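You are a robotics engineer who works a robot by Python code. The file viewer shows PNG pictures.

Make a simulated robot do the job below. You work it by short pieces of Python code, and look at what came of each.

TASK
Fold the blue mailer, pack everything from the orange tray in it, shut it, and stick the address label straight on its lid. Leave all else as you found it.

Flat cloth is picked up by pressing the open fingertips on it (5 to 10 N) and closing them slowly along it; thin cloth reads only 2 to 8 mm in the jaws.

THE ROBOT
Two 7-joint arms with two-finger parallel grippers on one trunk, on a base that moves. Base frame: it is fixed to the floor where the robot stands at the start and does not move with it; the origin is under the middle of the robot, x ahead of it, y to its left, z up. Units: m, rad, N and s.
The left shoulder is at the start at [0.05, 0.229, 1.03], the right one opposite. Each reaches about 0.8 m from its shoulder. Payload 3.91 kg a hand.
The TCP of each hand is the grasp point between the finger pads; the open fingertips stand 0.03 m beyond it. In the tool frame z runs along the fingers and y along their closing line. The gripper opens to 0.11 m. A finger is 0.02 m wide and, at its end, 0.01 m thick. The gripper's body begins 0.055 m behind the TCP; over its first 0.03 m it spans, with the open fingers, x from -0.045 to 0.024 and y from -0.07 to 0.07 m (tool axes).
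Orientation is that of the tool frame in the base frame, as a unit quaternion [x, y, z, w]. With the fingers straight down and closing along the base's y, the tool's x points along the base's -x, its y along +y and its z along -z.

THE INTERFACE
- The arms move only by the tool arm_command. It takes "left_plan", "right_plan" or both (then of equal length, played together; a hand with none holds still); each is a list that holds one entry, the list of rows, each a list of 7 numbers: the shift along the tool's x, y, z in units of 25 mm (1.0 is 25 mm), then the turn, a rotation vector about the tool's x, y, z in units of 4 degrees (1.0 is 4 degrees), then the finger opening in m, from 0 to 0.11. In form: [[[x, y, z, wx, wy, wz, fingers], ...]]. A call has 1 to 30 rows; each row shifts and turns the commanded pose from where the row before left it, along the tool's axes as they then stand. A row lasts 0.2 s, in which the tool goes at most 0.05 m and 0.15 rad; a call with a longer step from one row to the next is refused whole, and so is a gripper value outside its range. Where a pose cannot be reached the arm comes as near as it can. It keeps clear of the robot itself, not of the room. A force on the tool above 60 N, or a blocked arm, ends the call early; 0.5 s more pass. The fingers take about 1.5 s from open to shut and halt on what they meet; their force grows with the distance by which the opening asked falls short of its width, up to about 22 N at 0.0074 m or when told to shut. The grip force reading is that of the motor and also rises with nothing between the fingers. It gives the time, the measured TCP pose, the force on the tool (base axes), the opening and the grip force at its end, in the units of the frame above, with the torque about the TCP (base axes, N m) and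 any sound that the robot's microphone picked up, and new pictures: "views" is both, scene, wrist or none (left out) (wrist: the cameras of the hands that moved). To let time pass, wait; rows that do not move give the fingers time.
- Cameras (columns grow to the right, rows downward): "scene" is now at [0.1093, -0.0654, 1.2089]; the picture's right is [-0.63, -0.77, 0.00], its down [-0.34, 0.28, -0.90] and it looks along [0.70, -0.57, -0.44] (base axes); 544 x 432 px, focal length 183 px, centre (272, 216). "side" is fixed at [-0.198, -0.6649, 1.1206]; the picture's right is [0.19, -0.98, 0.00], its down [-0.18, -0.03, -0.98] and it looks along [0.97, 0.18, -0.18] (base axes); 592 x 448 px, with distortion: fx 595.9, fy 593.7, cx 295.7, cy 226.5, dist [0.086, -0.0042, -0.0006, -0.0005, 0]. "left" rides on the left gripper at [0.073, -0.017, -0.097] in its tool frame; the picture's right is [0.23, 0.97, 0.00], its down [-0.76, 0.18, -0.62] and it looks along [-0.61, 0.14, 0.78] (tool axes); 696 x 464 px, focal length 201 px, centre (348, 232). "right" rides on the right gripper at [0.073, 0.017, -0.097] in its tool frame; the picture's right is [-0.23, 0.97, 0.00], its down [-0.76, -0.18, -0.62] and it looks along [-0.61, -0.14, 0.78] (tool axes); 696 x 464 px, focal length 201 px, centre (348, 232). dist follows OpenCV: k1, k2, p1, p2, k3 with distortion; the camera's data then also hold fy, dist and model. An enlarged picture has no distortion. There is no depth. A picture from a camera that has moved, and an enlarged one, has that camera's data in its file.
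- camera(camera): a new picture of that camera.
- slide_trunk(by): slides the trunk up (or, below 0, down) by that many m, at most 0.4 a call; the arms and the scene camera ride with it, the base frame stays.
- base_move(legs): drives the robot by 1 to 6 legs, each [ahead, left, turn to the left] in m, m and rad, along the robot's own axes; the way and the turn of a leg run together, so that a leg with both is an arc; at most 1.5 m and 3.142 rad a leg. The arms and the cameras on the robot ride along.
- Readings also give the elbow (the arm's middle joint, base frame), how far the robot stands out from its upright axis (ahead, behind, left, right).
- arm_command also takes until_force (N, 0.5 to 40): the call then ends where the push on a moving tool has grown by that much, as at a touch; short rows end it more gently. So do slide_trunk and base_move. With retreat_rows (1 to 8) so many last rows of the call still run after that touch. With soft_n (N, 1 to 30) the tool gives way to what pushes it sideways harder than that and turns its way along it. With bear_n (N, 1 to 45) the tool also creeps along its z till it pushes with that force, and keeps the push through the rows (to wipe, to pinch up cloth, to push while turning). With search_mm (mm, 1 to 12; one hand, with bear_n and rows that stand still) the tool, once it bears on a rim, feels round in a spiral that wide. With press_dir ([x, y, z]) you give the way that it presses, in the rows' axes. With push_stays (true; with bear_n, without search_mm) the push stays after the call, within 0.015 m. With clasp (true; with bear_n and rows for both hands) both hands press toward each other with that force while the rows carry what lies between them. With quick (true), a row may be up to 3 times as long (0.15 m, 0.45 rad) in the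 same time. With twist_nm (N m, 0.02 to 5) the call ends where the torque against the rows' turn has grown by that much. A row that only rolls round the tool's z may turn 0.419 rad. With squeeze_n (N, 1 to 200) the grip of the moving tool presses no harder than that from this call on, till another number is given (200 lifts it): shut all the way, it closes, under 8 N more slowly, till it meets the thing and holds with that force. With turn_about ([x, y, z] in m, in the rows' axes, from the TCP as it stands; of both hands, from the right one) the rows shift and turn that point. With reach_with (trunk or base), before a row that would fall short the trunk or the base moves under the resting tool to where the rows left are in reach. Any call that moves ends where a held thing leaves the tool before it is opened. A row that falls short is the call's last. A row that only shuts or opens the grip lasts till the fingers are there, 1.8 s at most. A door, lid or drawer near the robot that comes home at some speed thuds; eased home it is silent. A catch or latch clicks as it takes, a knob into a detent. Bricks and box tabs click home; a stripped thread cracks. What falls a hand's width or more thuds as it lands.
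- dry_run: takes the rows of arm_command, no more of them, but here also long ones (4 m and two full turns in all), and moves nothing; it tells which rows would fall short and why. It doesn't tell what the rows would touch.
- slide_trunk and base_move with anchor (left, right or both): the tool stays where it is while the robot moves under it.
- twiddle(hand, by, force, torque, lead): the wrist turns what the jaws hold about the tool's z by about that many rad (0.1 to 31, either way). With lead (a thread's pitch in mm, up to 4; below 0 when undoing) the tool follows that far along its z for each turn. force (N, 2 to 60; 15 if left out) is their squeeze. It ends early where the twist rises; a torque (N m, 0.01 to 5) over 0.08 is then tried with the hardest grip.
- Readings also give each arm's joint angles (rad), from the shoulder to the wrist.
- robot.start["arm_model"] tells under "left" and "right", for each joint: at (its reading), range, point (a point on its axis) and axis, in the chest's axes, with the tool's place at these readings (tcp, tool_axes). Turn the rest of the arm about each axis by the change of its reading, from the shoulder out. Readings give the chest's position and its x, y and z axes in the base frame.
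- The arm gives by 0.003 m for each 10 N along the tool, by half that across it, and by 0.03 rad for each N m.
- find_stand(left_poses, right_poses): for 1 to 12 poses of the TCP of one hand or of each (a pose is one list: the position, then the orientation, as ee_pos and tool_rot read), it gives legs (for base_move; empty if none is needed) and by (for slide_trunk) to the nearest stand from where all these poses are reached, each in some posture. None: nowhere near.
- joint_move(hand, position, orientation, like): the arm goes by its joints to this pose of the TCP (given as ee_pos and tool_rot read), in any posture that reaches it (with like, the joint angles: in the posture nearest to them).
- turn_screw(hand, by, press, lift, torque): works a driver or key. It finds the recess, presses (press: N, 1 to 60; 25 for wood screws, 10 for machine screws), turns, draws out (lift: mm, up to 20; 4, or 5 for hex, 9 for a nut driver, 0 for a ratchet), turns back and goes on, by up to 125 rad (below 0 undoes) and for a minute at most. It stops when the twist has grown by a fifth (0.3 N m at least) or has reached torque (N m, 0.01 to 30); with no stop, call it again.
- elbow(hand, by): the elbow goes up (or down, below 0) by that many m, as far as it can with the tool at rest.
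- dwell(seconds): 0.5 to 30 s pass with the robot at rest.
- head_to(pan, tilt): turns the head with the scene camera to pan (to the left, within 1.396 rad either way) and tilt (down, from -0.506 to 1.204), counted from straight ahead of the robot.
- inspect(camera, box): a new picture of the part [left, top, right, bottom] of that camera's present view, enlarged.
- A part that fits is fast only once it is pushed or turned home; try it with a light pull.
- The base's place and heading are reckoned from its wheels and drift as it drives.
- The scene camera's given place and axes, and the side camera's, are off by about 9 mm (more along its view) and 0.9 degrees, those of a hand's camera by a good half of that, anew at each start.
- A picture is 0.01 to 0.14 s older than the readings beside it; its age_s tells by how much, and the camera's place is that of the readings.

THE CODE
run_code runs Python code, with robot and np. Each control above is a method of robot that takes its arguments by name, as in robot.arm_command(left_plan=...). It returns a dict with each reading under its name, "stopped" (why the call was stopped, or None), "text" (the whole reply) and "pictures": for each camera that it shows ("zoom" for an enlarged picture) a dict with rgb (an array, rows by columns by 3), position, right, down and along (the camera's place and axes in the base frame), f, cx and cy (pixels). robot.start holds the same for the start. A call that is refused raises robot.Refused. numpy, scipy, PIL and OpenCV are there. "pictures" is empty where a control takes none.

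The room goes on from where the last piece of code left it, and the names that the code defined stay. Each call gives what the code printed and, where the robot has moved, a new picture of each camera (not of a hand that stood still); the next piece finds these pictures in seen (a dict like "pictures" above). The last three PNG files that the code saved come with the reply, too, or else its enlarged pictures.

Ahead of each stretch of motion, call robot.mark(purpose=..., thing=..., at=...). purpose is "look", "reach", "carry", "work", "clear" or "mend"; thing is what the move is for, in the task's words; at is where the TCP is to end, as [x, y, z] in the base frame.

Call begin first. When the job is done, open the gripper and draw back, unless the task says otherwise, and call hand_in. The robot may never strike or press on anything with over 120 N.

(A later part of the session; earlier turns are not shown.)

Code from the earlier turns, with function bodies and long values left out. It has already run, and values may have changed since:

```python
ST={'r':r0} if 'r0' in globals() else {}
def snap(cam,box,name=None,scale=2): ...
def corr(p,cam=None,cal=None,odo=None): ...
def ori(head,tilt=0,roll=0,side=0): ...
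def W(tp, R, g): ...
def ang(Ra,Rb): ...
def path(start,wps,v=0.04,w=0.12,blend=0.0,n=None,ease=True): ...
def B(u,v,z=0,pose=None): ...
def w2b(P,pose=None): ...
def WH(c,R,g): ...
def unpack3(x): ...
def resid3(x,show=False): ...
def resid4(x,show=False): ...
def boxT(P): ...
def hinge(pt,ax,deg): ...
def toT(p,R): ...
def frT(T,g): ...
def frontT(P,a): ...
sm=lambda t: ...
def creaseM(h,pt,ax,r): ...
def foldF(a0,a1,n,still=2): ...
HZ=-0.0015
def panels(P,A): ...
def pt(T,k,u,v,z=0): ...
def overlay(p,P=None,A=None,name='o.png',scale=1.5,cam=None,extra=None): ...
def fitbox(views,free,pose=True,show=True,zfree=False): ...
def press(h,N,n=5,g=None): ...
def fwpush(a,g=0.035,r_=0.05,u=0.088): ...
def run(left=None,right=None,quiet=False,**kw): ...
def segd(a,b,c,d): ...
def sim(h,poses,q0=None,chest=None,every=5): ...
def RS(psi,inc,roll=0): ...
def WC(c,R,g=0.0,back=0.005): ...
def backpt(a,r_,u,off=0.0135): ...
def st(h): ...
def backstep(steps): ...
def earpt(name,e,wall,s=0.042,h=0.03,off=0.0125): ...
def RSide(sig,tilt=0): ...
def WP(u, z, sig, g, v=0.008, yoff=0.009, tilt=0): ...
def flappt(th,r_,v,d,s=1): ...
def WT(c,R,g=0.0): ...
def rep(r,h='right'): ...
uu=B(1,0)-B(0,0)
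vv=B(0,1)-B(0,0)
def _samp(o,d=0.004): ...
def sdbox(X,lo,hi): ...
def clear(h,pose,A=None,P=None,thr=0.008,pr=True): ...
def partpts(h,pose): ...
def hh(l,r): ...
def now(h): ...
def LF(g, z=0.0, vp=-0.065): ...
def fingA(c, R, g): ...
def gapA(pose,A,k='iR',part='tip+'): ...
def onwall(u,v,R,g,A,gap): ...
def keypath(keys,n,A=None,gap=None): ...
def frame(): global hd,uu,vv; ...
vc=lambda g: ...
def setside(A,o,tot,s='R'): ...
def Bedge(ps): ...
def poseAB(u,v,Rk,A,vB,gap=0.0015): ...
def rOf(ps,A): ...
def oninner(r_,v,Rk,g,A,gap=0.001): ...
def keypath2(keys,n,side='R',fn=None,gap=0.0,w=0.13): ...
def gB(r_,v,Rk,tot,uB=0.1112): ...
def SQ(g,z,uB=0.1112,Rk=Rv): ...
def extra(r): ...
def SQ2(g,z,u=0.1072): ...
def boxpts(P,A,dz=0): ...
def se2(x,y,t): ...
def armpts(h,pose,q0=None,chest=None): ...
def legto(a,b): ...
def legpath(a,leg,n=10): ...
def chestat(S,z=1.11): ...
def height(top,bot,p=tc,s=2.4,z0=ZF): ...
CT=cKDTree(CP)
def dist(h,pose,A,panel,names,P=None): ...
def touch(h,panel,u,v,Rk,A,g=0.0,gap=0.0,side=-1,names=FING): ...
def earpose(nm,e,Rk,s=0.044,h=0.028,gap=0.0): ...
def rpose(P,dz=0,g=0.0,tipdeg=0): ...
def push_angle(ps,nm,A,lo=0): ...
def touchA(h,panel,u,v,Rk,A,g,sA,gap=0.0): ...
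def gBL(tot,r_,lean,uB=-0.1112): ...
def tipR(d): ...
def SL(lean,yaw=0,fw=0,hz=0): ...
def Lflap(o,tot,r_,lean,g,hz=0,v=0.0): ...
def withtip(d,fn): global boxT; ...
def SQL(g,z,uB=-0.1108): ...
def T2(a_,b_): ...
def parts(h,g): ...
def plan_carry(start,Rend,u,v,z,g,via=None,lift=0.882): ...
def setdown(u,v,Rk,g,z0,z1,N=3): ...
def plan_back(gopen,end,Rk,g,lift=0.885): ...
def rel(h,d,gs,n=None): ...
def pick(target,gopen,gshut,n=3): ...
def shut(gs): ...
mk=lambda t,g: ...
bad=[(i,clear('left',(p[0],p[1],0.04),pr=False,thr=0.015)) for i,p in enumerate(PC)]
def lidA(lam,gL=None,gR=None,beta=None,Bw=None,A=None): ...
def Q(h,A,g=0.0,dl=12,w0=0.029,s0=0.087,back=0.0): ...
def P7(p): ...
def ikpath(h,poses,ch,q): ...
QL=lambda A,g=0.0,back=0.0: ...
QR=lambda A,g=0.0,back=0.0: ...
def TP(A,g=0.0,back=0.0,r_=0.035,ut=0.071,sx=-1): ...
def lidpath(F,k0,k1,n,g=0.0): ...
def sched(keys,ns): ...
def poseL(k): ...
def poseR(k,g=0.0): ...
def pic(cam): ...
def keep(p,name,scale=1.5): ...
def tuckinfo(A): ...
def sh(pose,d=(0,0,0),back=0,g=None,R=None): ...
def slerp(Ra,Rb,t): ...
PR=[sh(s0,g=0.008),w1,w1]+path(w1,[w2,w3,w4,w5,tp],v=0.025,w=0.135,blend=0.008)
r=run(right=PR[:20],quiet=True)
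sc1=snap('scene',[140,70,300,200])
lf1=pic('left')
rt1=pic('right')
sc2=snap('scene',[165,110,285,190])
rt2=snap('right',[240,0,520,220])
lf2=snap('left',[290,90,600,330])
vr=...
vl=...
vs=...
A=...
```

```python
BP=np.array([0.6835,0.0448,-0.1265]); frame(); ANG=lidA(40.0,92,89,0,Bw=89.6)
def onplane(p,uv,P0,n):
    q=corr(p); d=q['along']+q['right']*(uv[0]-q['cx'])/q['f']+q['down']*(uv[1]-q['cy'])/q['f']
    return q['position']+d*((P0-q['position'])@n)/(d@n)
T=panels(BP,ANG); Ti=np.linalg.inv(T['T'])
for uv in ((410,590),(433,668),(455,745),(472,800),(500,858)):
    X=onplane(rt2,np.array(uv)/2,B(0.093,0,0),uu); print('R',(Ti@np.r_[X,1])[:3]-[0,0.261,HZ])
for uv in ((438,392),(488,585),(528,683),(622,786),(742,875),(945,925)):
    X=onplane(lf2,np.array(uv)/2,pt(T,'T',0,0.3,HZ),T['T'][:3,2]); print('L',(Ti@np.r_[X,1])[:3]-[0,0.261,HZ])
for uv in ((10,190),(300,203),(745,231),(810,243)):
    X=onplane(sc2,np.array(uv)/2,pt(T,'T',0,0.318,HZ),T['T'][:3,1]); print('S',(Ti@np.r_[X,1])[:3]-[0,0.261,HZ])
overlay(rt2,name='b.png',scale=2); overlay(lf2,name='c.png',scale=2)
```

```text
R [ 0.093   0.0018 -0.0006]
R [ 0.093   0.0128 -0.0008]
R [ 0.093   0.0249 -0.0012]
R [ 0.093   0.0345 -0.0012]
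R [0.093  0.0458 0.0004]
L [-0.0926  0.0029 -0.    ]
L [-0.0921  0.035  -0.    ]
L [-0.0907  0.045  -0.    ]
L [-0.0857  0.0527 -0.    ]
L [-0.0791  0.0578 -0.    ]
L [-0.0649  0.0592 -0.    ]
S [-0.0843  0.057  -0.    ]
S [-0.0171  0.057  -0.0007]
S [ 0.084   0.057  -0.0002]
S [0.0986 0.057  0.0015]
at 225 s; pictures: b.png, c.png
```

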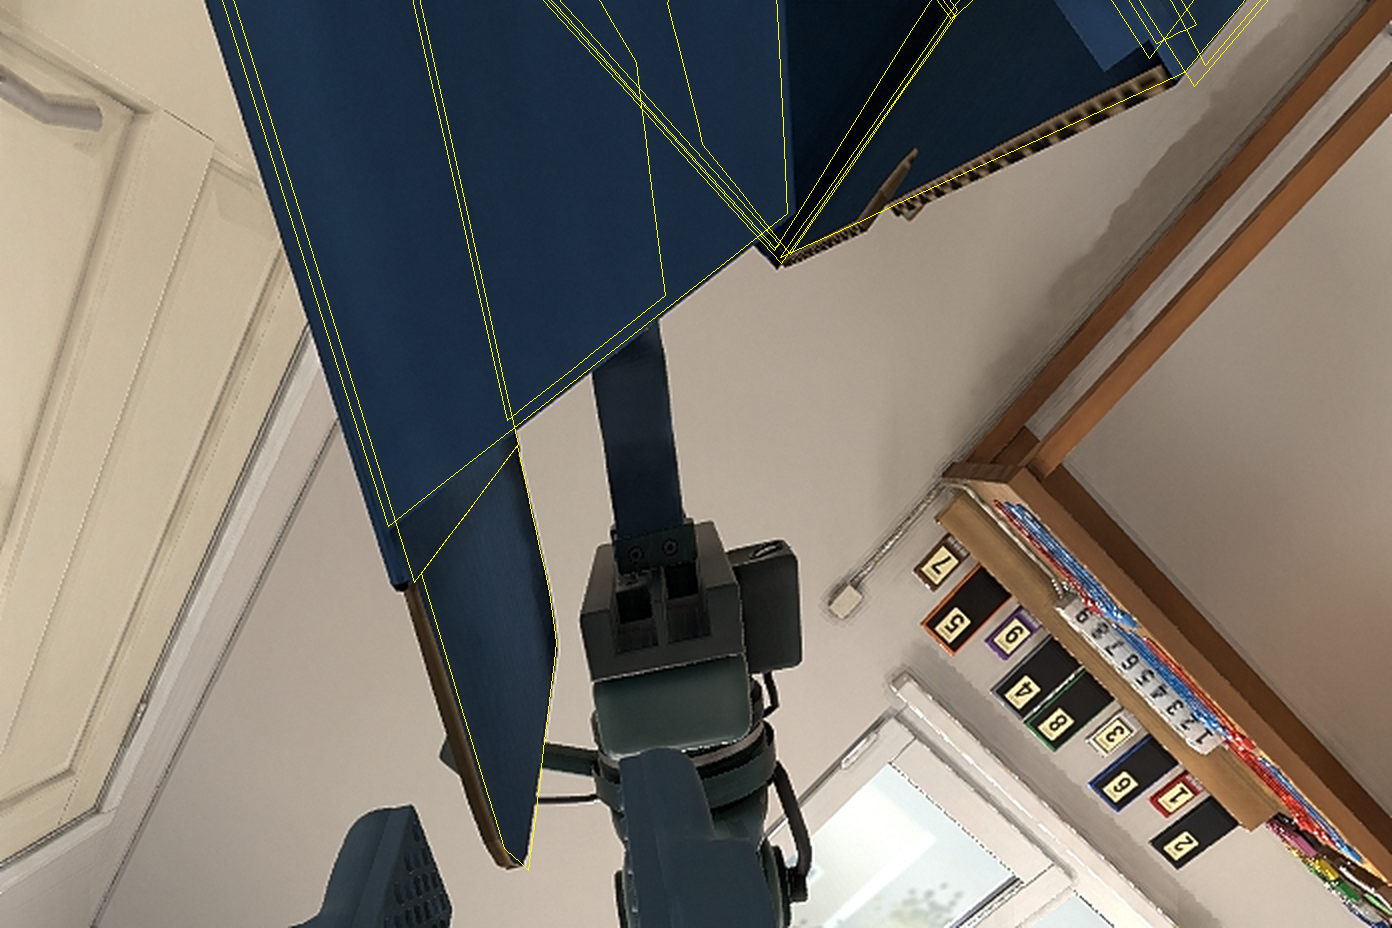

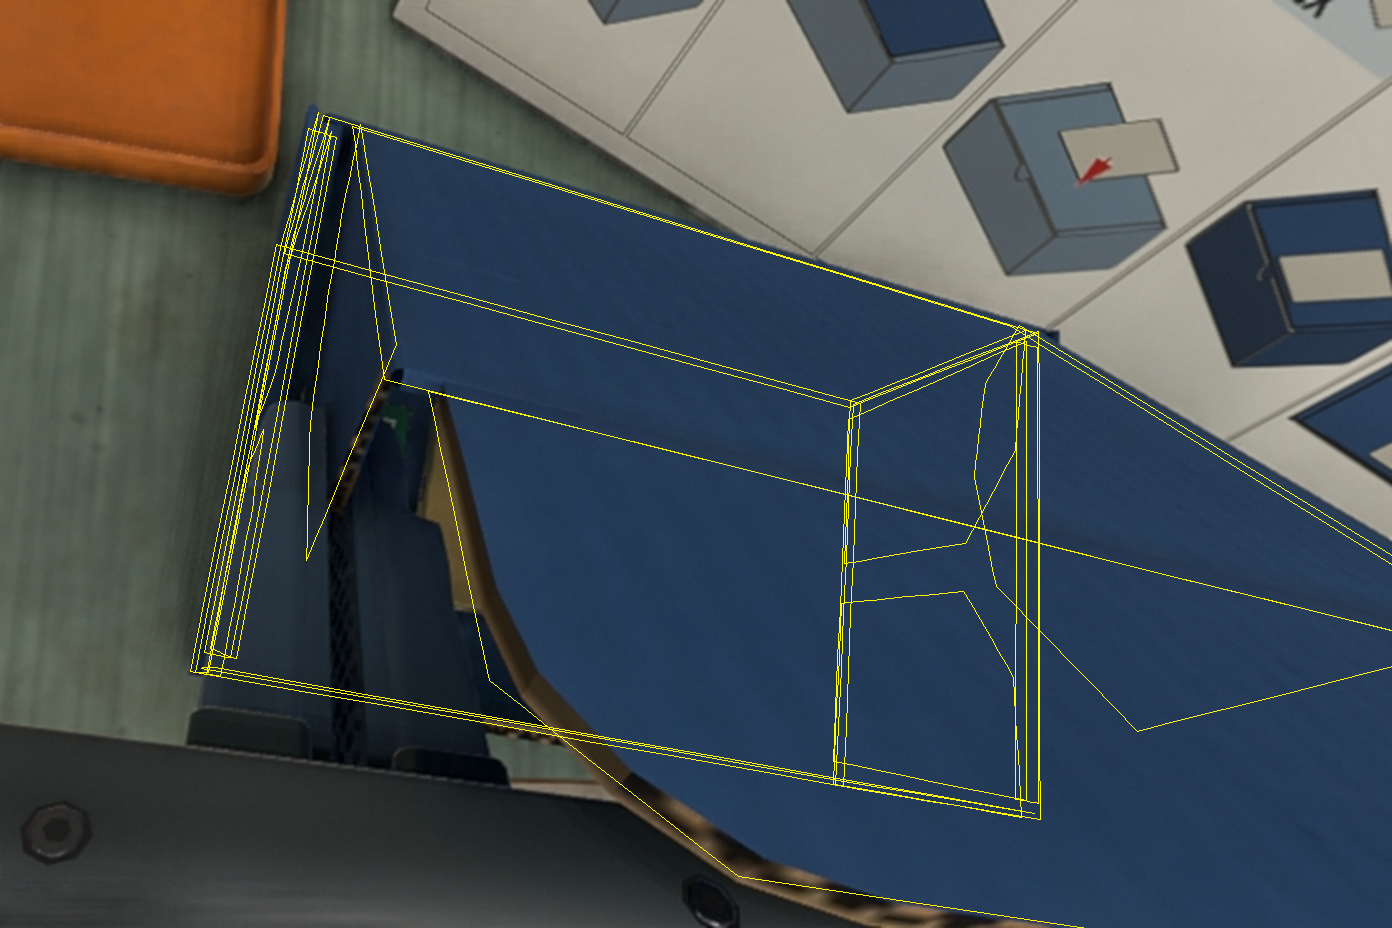

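```python
print(parts('right',0.0)); print(ST['left_torque'],ST['left_force'])
RG=dict(r_=0.0345,ut=0.073)
tp=TP(ANG,0.03,**RG)
PIN=path(st('right'),[tp],v=0.02)+[TP(ANG,g,**RG) for g in (0.018,0.006,0.0,0.0)]
for q in PIN: print(w2b(q[0]+0.03*q[1][:,2]),clear('right',q,pr=False))
# left hand on the lid
RL=ori(np.degrees(BP[2]),0,180); print(RL.round(2))
def LT(lam,gap=0.001,s=0.075,u=-0.02,g=0.0,Bw=89.6,R=None):
    R=RL if R is None else R
    T=panels(BP,lidA(lam,Bw=Bw))['L']; c=pt(T_:={'L':T},'L',u,0.131+s,-0.003-gap)
    return W(c+0.01*vv,R,g)
for lam in (40,30,20,0): print(lam,w2b(LT(lam)[0]+0.03*RL[:,2]),clear('left',LT(lam),lidA(lam,beta=90),pr=False))
l0=st('left'); print(ang(l0[1],RL))
l1=sh(l0,g=0.016); l2=sh(l1,(-0.004,0,0),back=0.042)
t2=l2[0]+0.03*l2[1][:,2]; print(w2b(t2))
l3=W(t2-uu*0.04+[0,0,0.005],slerp(l0[1],RL,0.05),0.01)
l4=W(B(-0.135,-0.02,0.165),slerp(l0[1],RL,0.6),0.0)
l5=LT(33,gap=0.035,u=-0.05); l6=LT(32,gap=0.003)
PL=[sh(l0,g=0.008),l1,l1]+path(l1,[l2,l3,l4,l5,l6],v=0.03,w=0.135,blend=0.01)
n=len(PL); print(n)
i0=7
KS=[np.array([40.,0.])]*i0+sched([[40,0],[32,70]],[n-i0])
PR=[TP(lidA(k[0],beta=k[1]),0.0,**RG) for k in KS]
for i,(l,q,k) in enumerate(zip(PL,PR,KS)):
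    A=lidA(k[0],beta=k[1])
    print(i,k.round(0),w2b(l[0]+0.03*l[1][:,2]),clear('left',l,A,pr=False,thr=0.01),hh(l,q)[0],round(min(CT.query(X)[0].min() for X in partpts('left',l).values()),3),round(min(X[:,2].min() for X in partpts('right',q).values())-0.799,3))
K3=sched([[32,70],[28,100],[22.5,100]],[6,3]); PR3=[TP(lidA(k[0],beta=k[1]),0.0,**RG) for k in K3]
print([round(min(X[:,2].min() for X in partpts('right',q).values())-0.799,3) for q in PR3])
sim('right',PIN+PR+PR3,every=4); sim('left',PL+[LT(l) for l in (25,15,5,0)],every=3)
```

```text
{'tip+': ((-0.01, 0.0, 0), (0.01, 0.011, 0.03)), 'mid+': ((-0.01, 0.0, -0.04), (0.01, 0.017, 0)), 'blk+': ((-0.012, 0.0, -0.06), (0.012, 0.022, -0.04)), 'tip-': ((-0.01, -0.011, 0), (0.01, -0.0, 0.03)), 'mid-': ((-0.01, -0.017, -0.04), (0.01, -0.0, 0)), 'blk-': ((-0.012, -0.022, -0.06), (0.012, -0.0, -0.04)), 'body': ((-0.024, -0.052, -0.115), (0.024, 0.052, -0.05)), 'back': ((-0.045, -0.028, -0.1), (-0.024, 0.028, -0.054)), 'cam': ((0.062, 0.0, -0.122), (0.095, 0.034, -0.09)), 'wrist': ((-0.038, -0.038, -0.22), (0.038, 0.038, -0.115))}
[-0.02, 0.18, -0.1] [-0.8, 0.2, 0.4]
[ 0.0871 -0.0621  0.1663] {}
[ 0.073  -0.0576  0.1672] {}
[ 0.073  -0.0576  0.1672] {'tip+/T': 7.5, 'tip-/T': 7.5}
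[ 0.073  -0.0576  0.1672] {'tip+/T': 1.5, 'tip-/T': 1.5}
[ 0.073  -0.0576  0.1672] {'tip+/T': -1.5, 'tip-/T': -1.5}
[ 0.073  -0.0576  0.1672] {'tip+/T': -1.5, 'tip-/T': -1.5}
[[ 0.99 -0.13  0.  ]
 [-0.13 -0.99  0.  ]
 [ 0.    0.   -1.  ]]
40 [-0.02    0.0226  0.1116] {'tip+/L': 1.2, 'tip-/L': 1.2}
30 [-0.02    0.0147  0.1012] {'tip+/L': 1.2, 'tip-/L': 1.2}
20 [-0.02    0.0088  0.0895] {'tip+/L': 1.2, 'tip-/L': 1.2}
0 [-0.02    0.0034  0.064 ] {'tip+/L': 1.0, 'tip-/L': 1.0}
0.8577499907144022
[-0.0995 -0.0578  0.116 ]
16
0 [40.  0.] [-0.0959 -0.0261  0.0885] {'tip+/dL': 3.7, 'mid+/dL': 7.2, 'tip-/dL': 1.1, 'mid-/dL': 5.9} 0.117 0.199 0.083
1 [40.  0.] [-0.0959 -0.0261  0.0885] {'tip+/dL': 7.7, 'tip-/dL': 5.1, 'mid-/dL': 8.1} 0.117 0.198 0.083
2 [40.  0.] [-0.0959 -0.0261  0.0885] {'tip+/dL': 7.7, 'tip-/dL': 5.1, 'mid-/dL': 8.1} 0.117 0.198 0.083
3 [40.  0.] [-0.0971 -0.0369  0.0979] {'tip+/dL': 6.5, 'tip-/dL': 6.4} 0.119 0.211 0.083
4 [40.  0.] [-0.1024 -0.0561  0.1149] {} 0.128 0.237 0.083
5 [40.  0.] [-0.1286 -0.0578  0.1197] {} 0.155 0.249 0.083
6 [40.  0.] [-0.1387 -0.0512  0.1281] {} 0.164 0.25 0.083
7 [39.  8.] [-0.1375 -0.0407  0.1398] {} 0.162 0.246 0.086
8 [38. 16.] [-0.1363 -0.0304  0.1519] {} 0.163 0.243 0.09
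9 [37. 23.] [-0.1335 -0.0201  0.1629] {} 0.169 0.238 0.095
10 [36. 31.] [-0.1141 -0.0063  0.1568] {} 0.155 0.217 0.091
11 [36. 39.] [-0.0922  0.0079  0.1485] {} 0.141 0.195 0.085
12 [35. 47.] [-0.0704  0.0221  0.1403] {} 0.132 0.172 0.075
13 [34. 54.] [-0.0489  0.033   0.1312] {} 0.127 0.145 0.067
14 [33. 62.] [-0.0296  0.023   0.114 ] {} 0.105 0.138 0.061
15 [32. 70.] [-0.02    0.0172  0.1051] {'tip+/L': 3.1, 'tip-/L': 3.1} 0.096 0.135 0.056
[np.float64(0.054), np.float64(0.051), np.float64(0.048), np.float64(0.045), np.float64(0.043), np.float64(0.041), np.float64(0.038), np.float64(0.034), np.float64(0.031)]
0 e0.000 [ 1.8   0.61 -2.34  1.91 -1.98 -0.69  2.57] el [ 0.47 -0.46  1.15] wr [ 0.58 -0.25  0.97]
4 e0.000 [ 1.78  0.57 -2.31  1.86 -2.   -0.69  2.61] el [ 0.48 -0.45  1.15] wr [ 0.59 -0.24  0.97]
8 e0.000 [ 1.78  0.57 -2.31  1.86 -2.   -0.69  2.61] el [ 0.48 -0.45  1.15] wr [ 0.59 -0.24  0.97]
12 e0.000 [ 1.78  0.57 -2.31  1.86 -2.   -0.69  2.61] el [ 0.48 -0.45  1.15] wr [ 0.59 -0.24  0.97]
16 e0.000 [ 1.59  0.65 -2.14  1.87 -2.16 -0.58  2.02] el [ 0.47 -0.47  1.1 ] wr [ 0.58 -0.24  0.94]
20 e0.000 [ 1.44  0.66 -2.04  1.82 -2.31 -0.55  1.48] el [ 0.46 -0.47  1.07] wr [ 0.58 -0.24  0.92]
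24 e0.000 [ 1.37  0.65 -1.99  1.76 -2.41 -0.56  1.08] el [ 0.46 -0.47  1.05] wr [ 0.58 -0.24  0.9 ]
28 e0.000 [ 1.33  0.64 -1.98  1.7  -2.45 -0.58  0.78] el [ 0.46 -0.47  1.04] wr [ 0.59 -0.24  0.89]
30 e0.000 [ 1.31  0.63 -1.98  1.69 -2.45 -0.6   0.7 ] el [ 0.46 -0.46  1.03] wr [ 0.59 -0.24  0.88]
{'card': (np.float64(0.068), 'hand', 30)}
0 e0.000 [ 1.75  1.1  -2.07  2.35 -2.67  1.09  1.6 ] el [0.41 0.43 1.13] wr [0.5  0.16 1.03]
3 e0.000 [ 1.75  1.13 -2.04  2.39 -2.64  1.12  1.57] el [0.4  0.44 1.13] wr [0.49 0.16 1.04]
6 e0.000 [ 1.87  1.31 -1.96  2.38 -2.26  1.1   1.22] el [0.35 0.46 1.13] wr [0.5  0.21 1.09]
9 e0.000 [ 1.97  1.04 -1.84  1.98 -1.62  1.33  0.88] el [0.42 0.42 1.17] wr [0.61 0.19 1.17]
12 e0.000 [ 1.86  0.67 -1.82  1.56 -1.4   1.45  0.79] el [0.5  0.34 1.18] wr [0.7  0.11 1.16]
15 e0.000 [ 1.79  0.53 -1.83  1.5  -1.37  1.44  0.85] el [0.52 0.3  1.16] wr [0.7  0.06 1.13]
18 e0.000 [ 1.73  0.55 -1.85  1.56 -1.43  1.38  0.9 ] el [0.52 0.31 1.15] wr [0.69 0.06 1.09]
19 e0.000 [ 1.72  0.55 -1.85  1.57 -1.44  1.37  0.9 ] el [0.52 0.31 1.14] wr [0.69 0.06 1.09]
{}
at 225 s; pictures: none, as the robot has not moved
```

```python
robot.mark(purpose='reach',thing='tuck flap of the blue mailer',at=[float(x) for x in tp[0]])
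r=run(right=PIN,quiet=True); rep(r,'left'); rep(r,'right')
ok=0.0012<r['right_gripper_width']<0.004 and np.linalg.norm(r['right_force'])<5
if ok:
    robot.mark(purpose='work',thing='tuck flap and lid of the blue mailer',at=[float(x) for x in PR[-1][0]])
    r=run(left=PL,right=PR,quiet=True); rep(r,'left'); rep(r,'right'); print(r['right_torque'])
    ANG=lidA(32,beta=70)
sc1=snap('scene',[165,110,285,190]); overlay(sc1,name='a.png',scale=2); lf1=pic('left'); overlay(lf1,name='b.png'); rt1=pic('right'); overlay(rt1,name='c.png')
```

```text
None F uvz [-0.2 -0.4 -0.2] tip [-0.0953 -0.0244  0.0879] w 0.0025 21.8 el [0.4103, 0.433, 1.1278] q [1.763, 1.086, -2.084, 2.339, -2.66, 1.084, 1.599] {}
None F uvz [0.2 0.3 0.7] tip [ 0.0752 -0.057   0.1671] w 0.0019 21.4 el [0.4801, -0.4513, 1.1519] q [1.782, 0.571, -2.323, 1.859, -1.991, -0.712, 2.592] {}
Traceback (most recent call last):
  File "code169", line 7, in <module>
    r=run(left=PL,right=PR,quiet=True); rep(r,'left'); rep(r,'right'); print(r['right_torque'])
  File "code45", line 8, in run
    r=upd(robot.arm_command(**a,**kw))
          ~~~~~~~~~~~~~~~~~^^^^^^^^^^
Refused: row 8 steps farther than a row can; nothing moved
at 227 s; pictures: scene, right, side
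```

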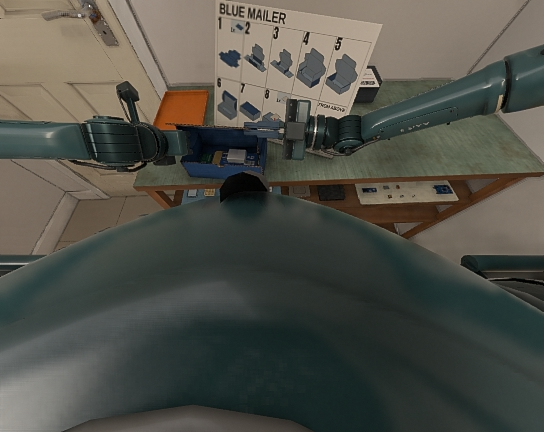

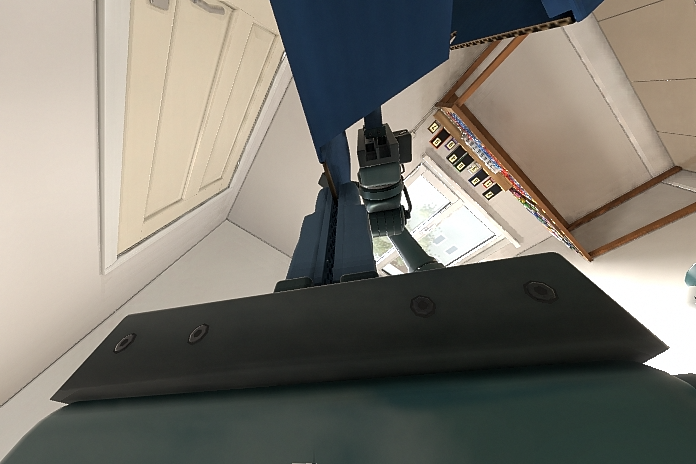

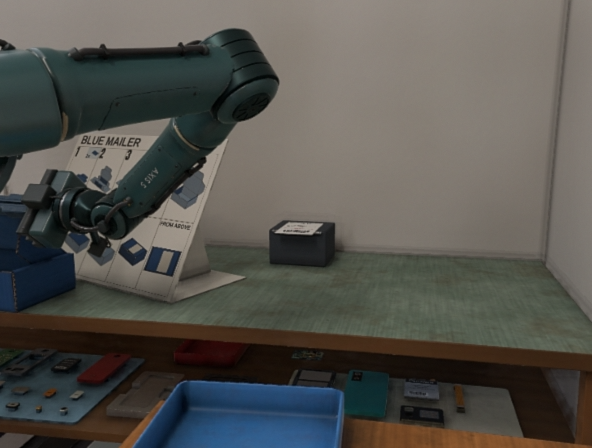

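```python
GT=np.linalg.inv(panels(BP,ANG)['T'])@toT(st('right'))
def poseT(lam,be,g=0.0,Bw=None): return frT(panels(BP,lidA(lam,beta=be,Bw=Bw))['T']@GT,g)
PL=[sh(l0,g=0.008),l1,l1]+path(l1,[l2,l3,l4,l5,l6],n=15,v=0.03,w=0.135,blend=0.01); n=len(PL); i0=7
KS=[np.array([40.,0.])]*i0+sched([[40,0],[39.5,4],[32,72]],[1,n-i0-1])
PR=[poseT(*k) for k in KS]
print(max(ang(a[1],b[1]) for a,b in zip(PR,PR[1:])))
bad=[(i,clear('left',l,lidA(k[0],beta=k[1]),pr=False,thr=0.005)) for i,(l,k) in enumerate(zip(PL,KS))][4:]; print(bad)
robot.mark(purpose='work',thing='tuck flap and lid of the blue mailer',at=[float(x) for x in PR[-1][0]])
r=run(left=PL,right=PR,quiet=True); rep(r,'left'); rep(r,'right'); print(r['right_torque'])
ANG=lidA(32,beta=72)
sc1=snap('scene',[165,110,285,190]); overlay(sc1,name='a.png',scale=2); lf1=pic('left'); overlay(lf1,name='b.png'); rt1=pic('right'); overlay(rt1,name='c.png')
```

```text
Traceback (most recent call last):
  File "code170", line 2, in <module>
    GT=np.linalg.inv(panels(BP,ANG)['T'])@toT(st('right'))
                                          ~~~^^^^^^^^^^^^^
TypeError: toT() missing 1 required positional argument: 'R'
at 227 s; pictures: none, as the robot has not moved
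```

```python
GT=np.linalg.inv(panels(BP,ANG)['T'])@toT(*st('right')[:2]); print(GT.round(4))
def poseT(lam,be,g=0.0,Bw=None): return frT(panels(BP,lidA(lam,beta=be,Bw=Bw))['T']@GT,g)
PL=[sh(l0,g=0.008),l1,l1]+path(l1,[l2,l3,l4,l5,l6],n=15,v=0.03,w=0.135,blend=0.01); n=len(PL); i0=7
KS=[np.array([40.,0.])]*i0+sched([[40,0],[39.5,4],[32,72]],[1,n-i0-1])
PR=[poseT(*k) for k in KS]
print(max(ang(a[1],b[1]) for a,b in zip(PR,PR[1:])))
bad=[(i,clear('left',l,lidA(k[0],beta=k[1]),pr=False,thr=0.005)) for i,(l,k) in enumerate(zip(PL,KS))][5:-1]; print(bad)
assert not any(b for i,b in bad)
robot.mark(purpose='work',thing='tuck flap and lid of the blue mailer',at=[float(x) for x in PR[-1][0]])
r=run(left=PL,right=PR,quiet=True); rep(r,'left'); rep(r,'right'); print(r['right_torque'])
ANG=lidA(32,beta=72)
sc1=snap('scene',[165,110,285,190]); overlay(sc1,name='a.png',scale=2); lf1=pic('left'); overlay(lf1,name='b.png'); rt1=pic('right'); overlay(rt1,name='c.png')
```

```text
[[ 0.      0.     -1.      0.103 ]
 [-1.     -0.      0.      0.2955]
 [-0.      1.     -0.     -0.0015]
 [ 0.      0.      0.      1.    ]]
0.13177235852557206
[(5, {}), (6, {}), (7, {}), (8, {}), (9, {}), (10, {}), (11, {}), (12, {}), (13, {}), (14, {}), (15, {}), (16, {})]
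None F uvz [-0.3  0.5  1.2] tip [-0.0195  0.019   0.1036] w 0.0 15.7 el [0.5201, 0.2945, 1.1801] q [1.859, 0.501, -1.941, 1.487, -1.295, 1.372, 0.833] {}
None F uvz [-0.3  0.8  1.5] tip [ 0.0739 -0.0674  0.1068] w 0.0021 22.3 el [0.4611, -0.4705, 1.0571] q [1.419, 0.66, -2.035, 1.792, -2.33, -0.567, 1.3] {}
[-0.08, 0.15, 0.01]
at 232 s; pictures: scene, right, left, side, a.png, b.png, c.png
```

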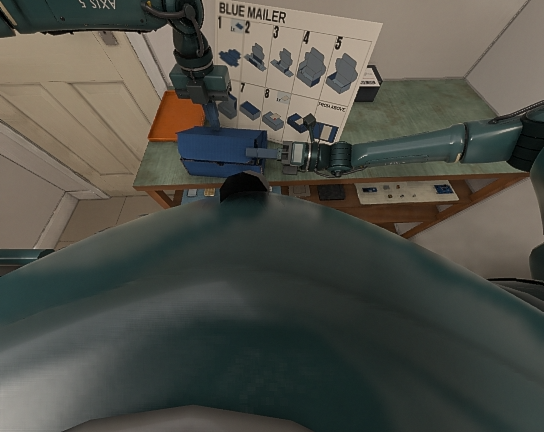

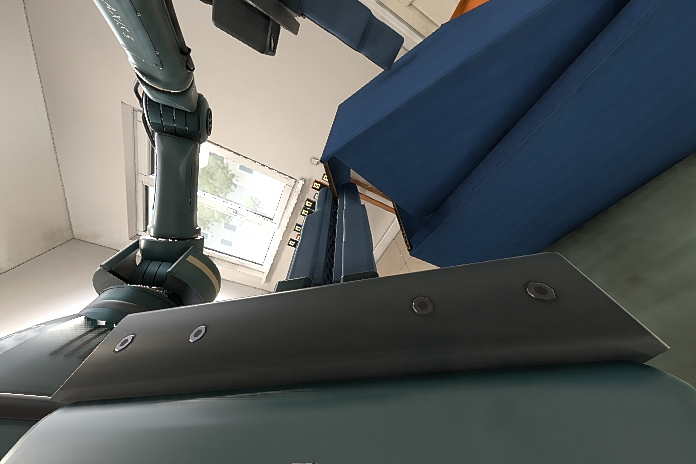

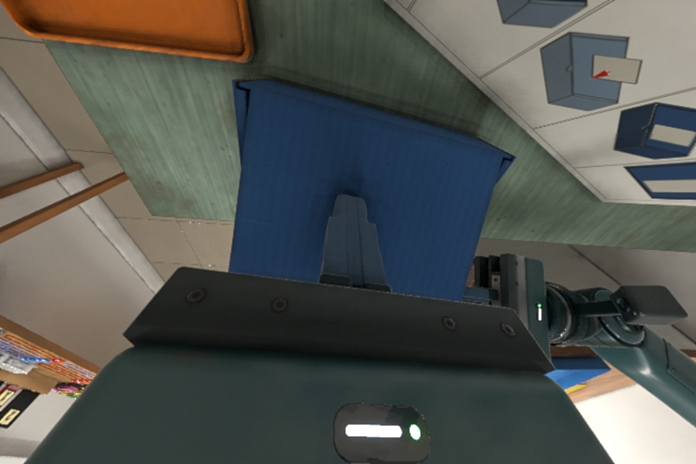

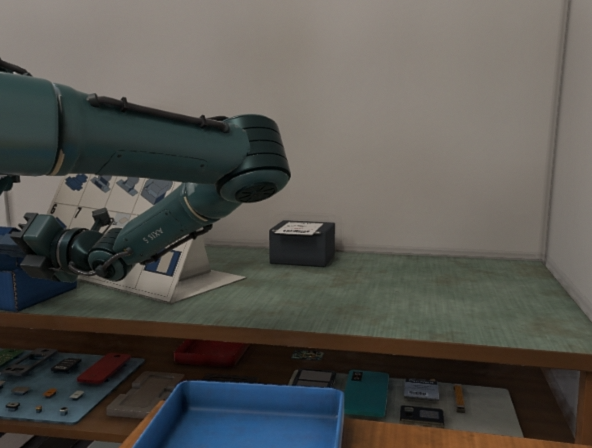

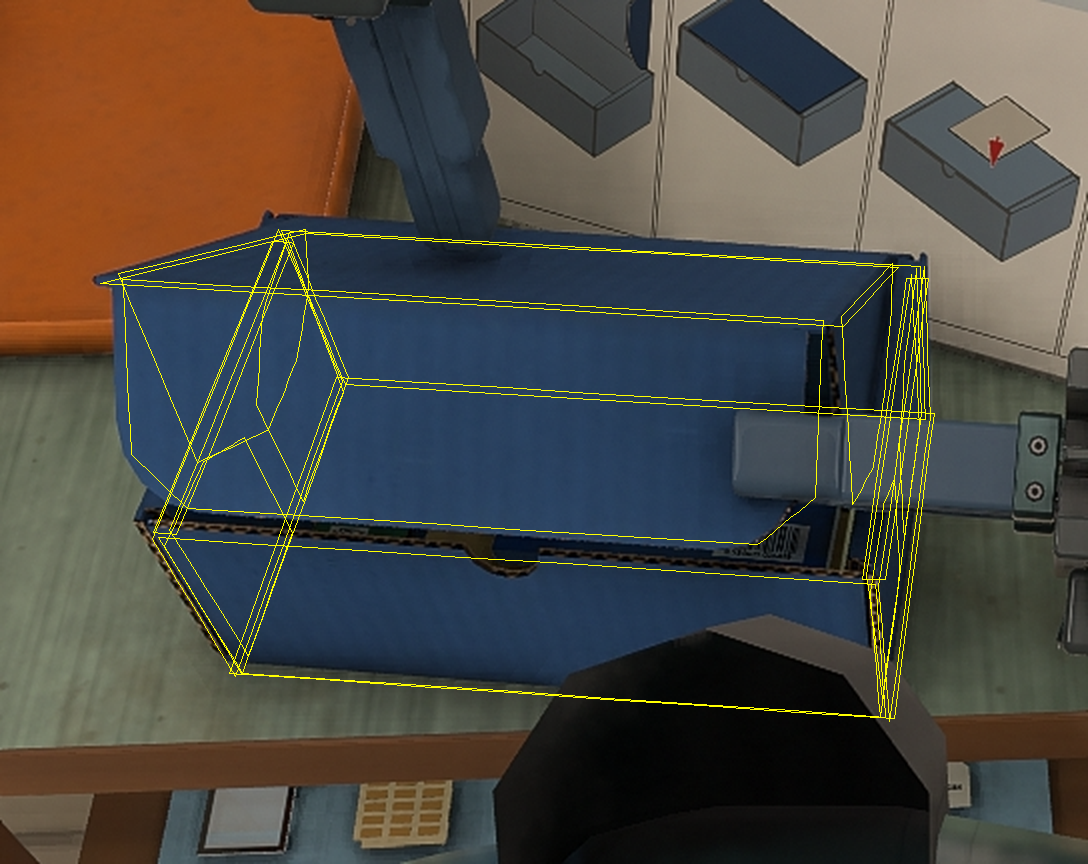

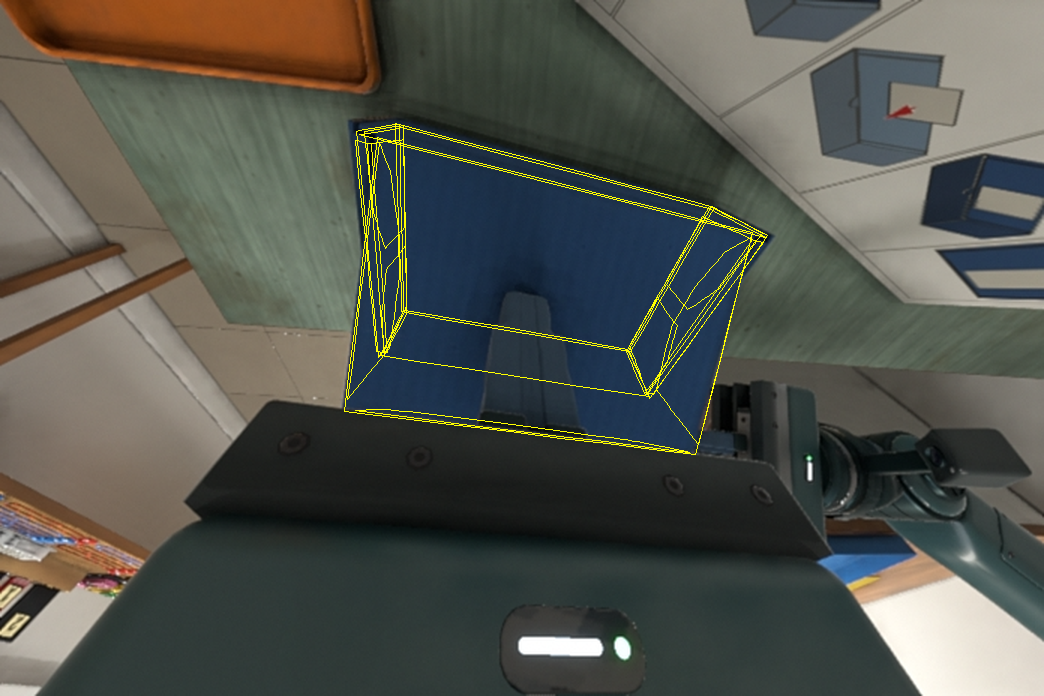

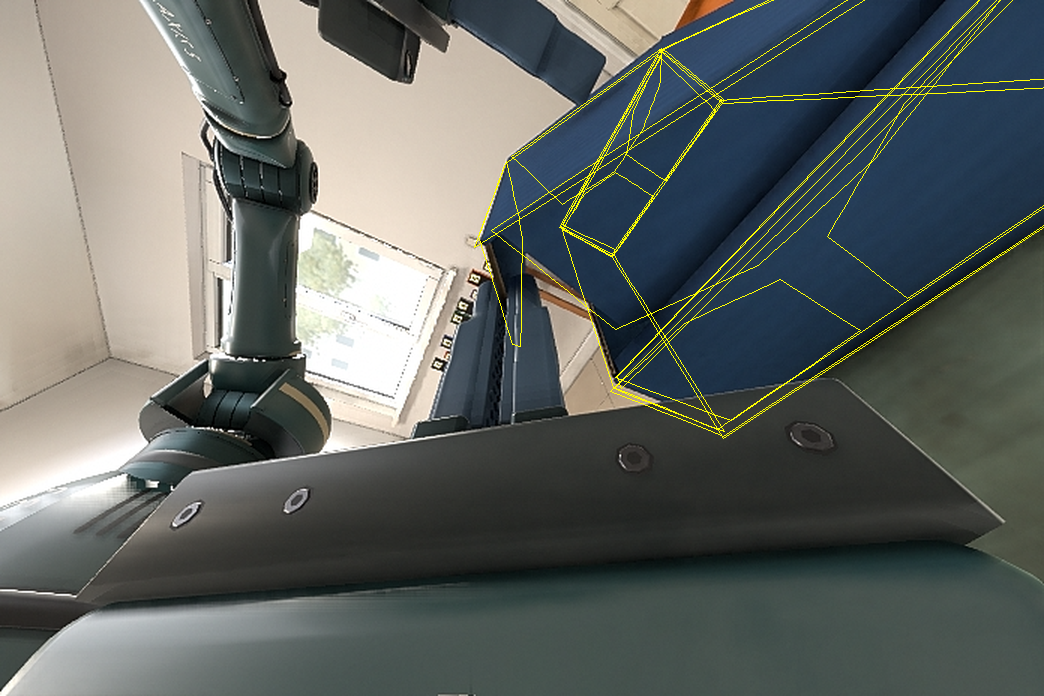

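```python
KS=sched([[32,72],[30,94],[28,100]],[4,2])
PR=[poseT(*k) for k in KS]; PL=[LT(k[0],gap=0.003) for k in KS]
robot.mark(purpose='work',thing='tuck flap of the blue mailer',at=[float(x) for x in PR[-1][0]])
r=run(left=PL,right=PR,quiet=True); rep(r,'left'); rep(r,'right'); print(r['right_torque'])
ANG=lidA(28,beta=100)
sc1=snap('scene',[165,110,285,190]); keep(sc1,'a.png',2); overlay(sc1,name='b.png',scale=2); rt1=snap('right',[290,110,500,290]); keep(rt1,'c.png',2)
```

```text
None F uvz [ 0.2 -0.8  0.1] tip [-0.0196  0.0143  0.1007] w 0.0 15.8 el [0.5185, 0.2976, 1.1784] q [1.859, 0.511, -1.943, 1.511, -1.302, 1.365, 0.846] {}
None F uvz [ 1.3 -1.3 -0.1] tip [ 0.0737 -0.0557  0.0886] w 0.0021 22.3 el [0.4573, -0.4697, 1.0375] q [1.314, 0.651, -1.943, 1.71, -2.489, -0.567, 0.853] {}
[-0.17, 0.25, -0.01]
at 234 s; pictures: scene, right, left, side, a.png, b.png, c.png
```

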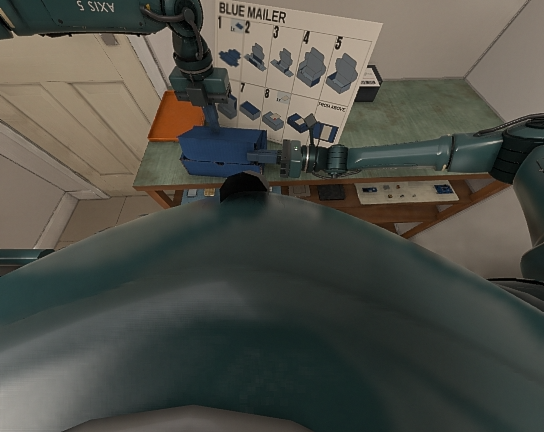

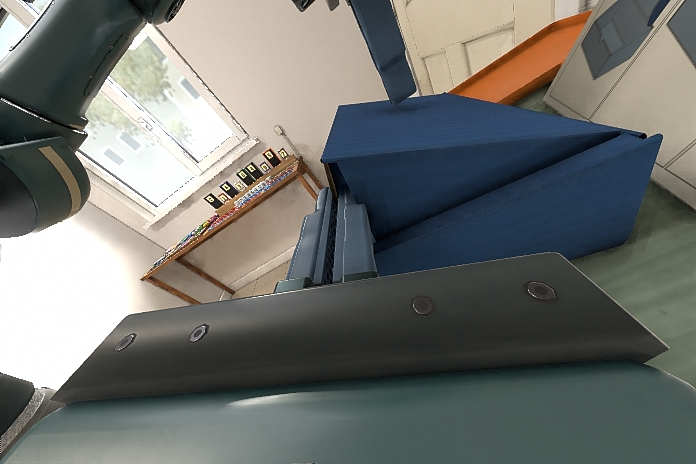

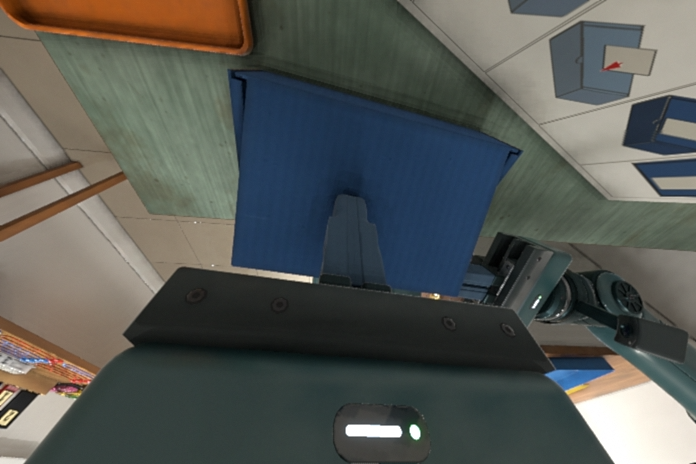

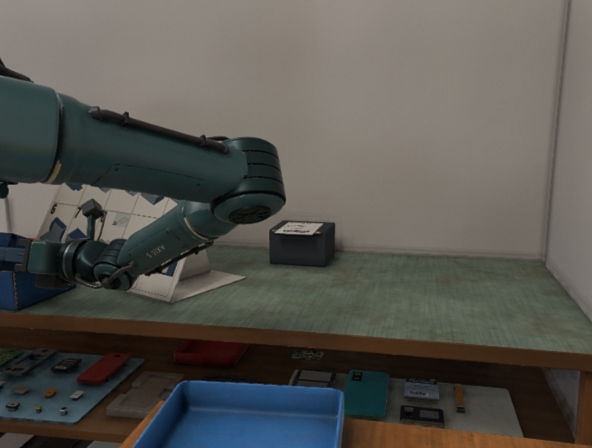

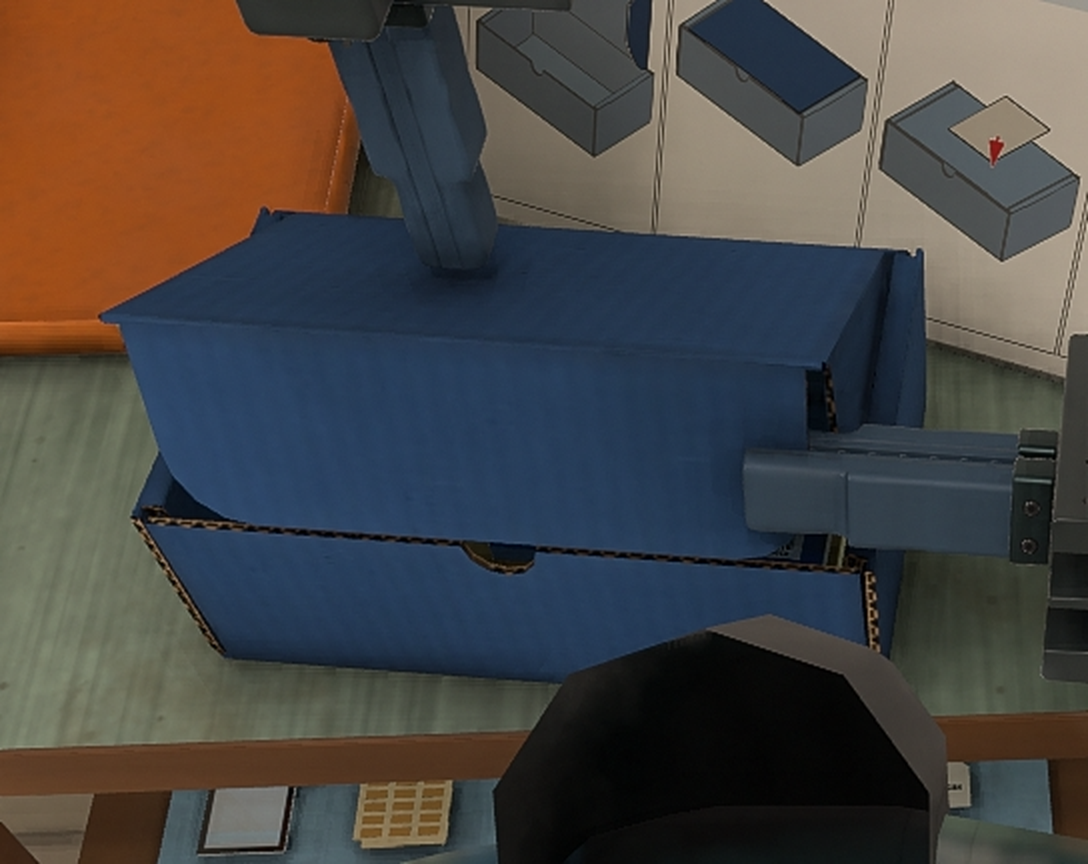

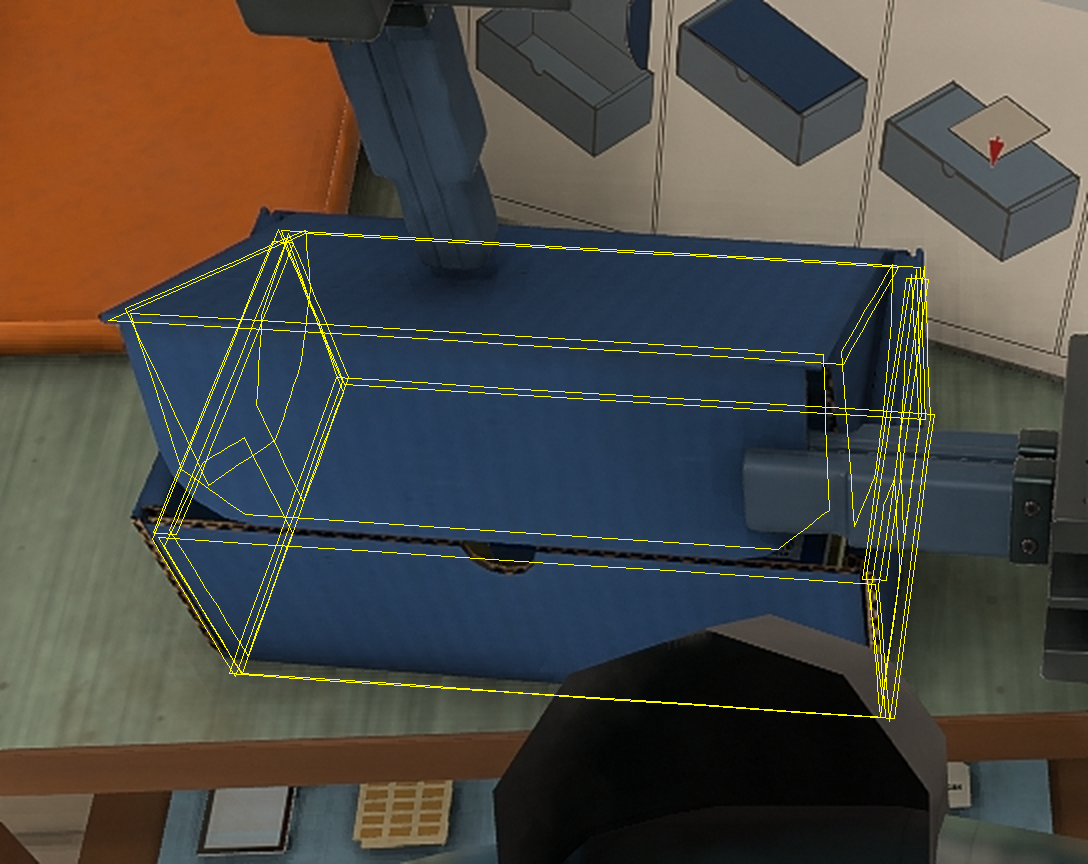

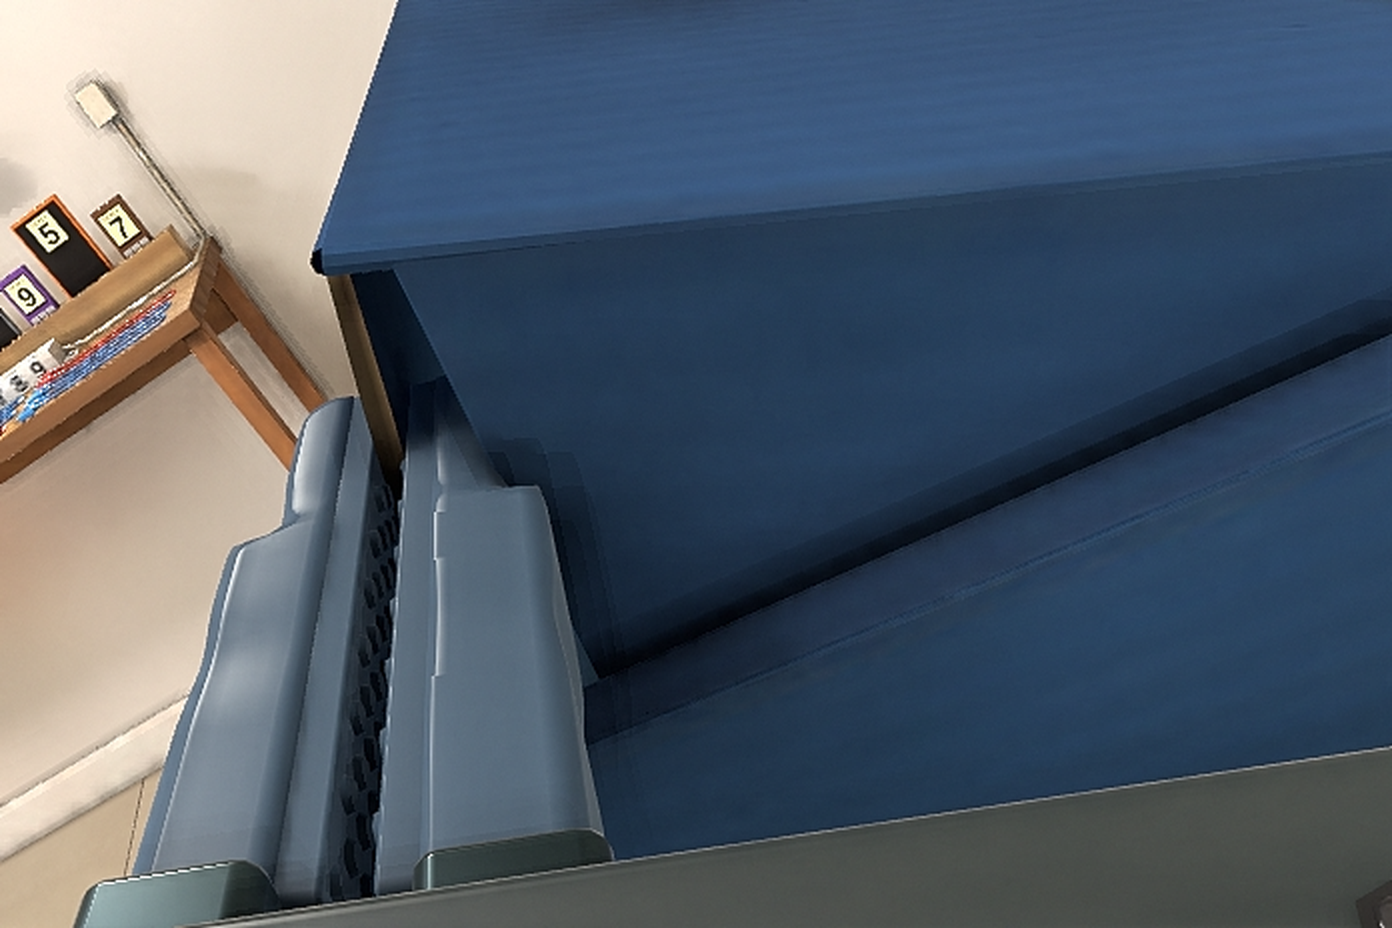

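```python
sc3=snap('scene',[195,145,255,185]); keep(sc3,'a.png',2)
rt3=snap('right',[300,70,696,290]); keep(rt3,'b.png',2)
lf3=snap('left',[200,40,560,310]); keep(lf3,'c.png',2)
```

```text
at 234 s; pictures: a.png, b.png, c.png
```

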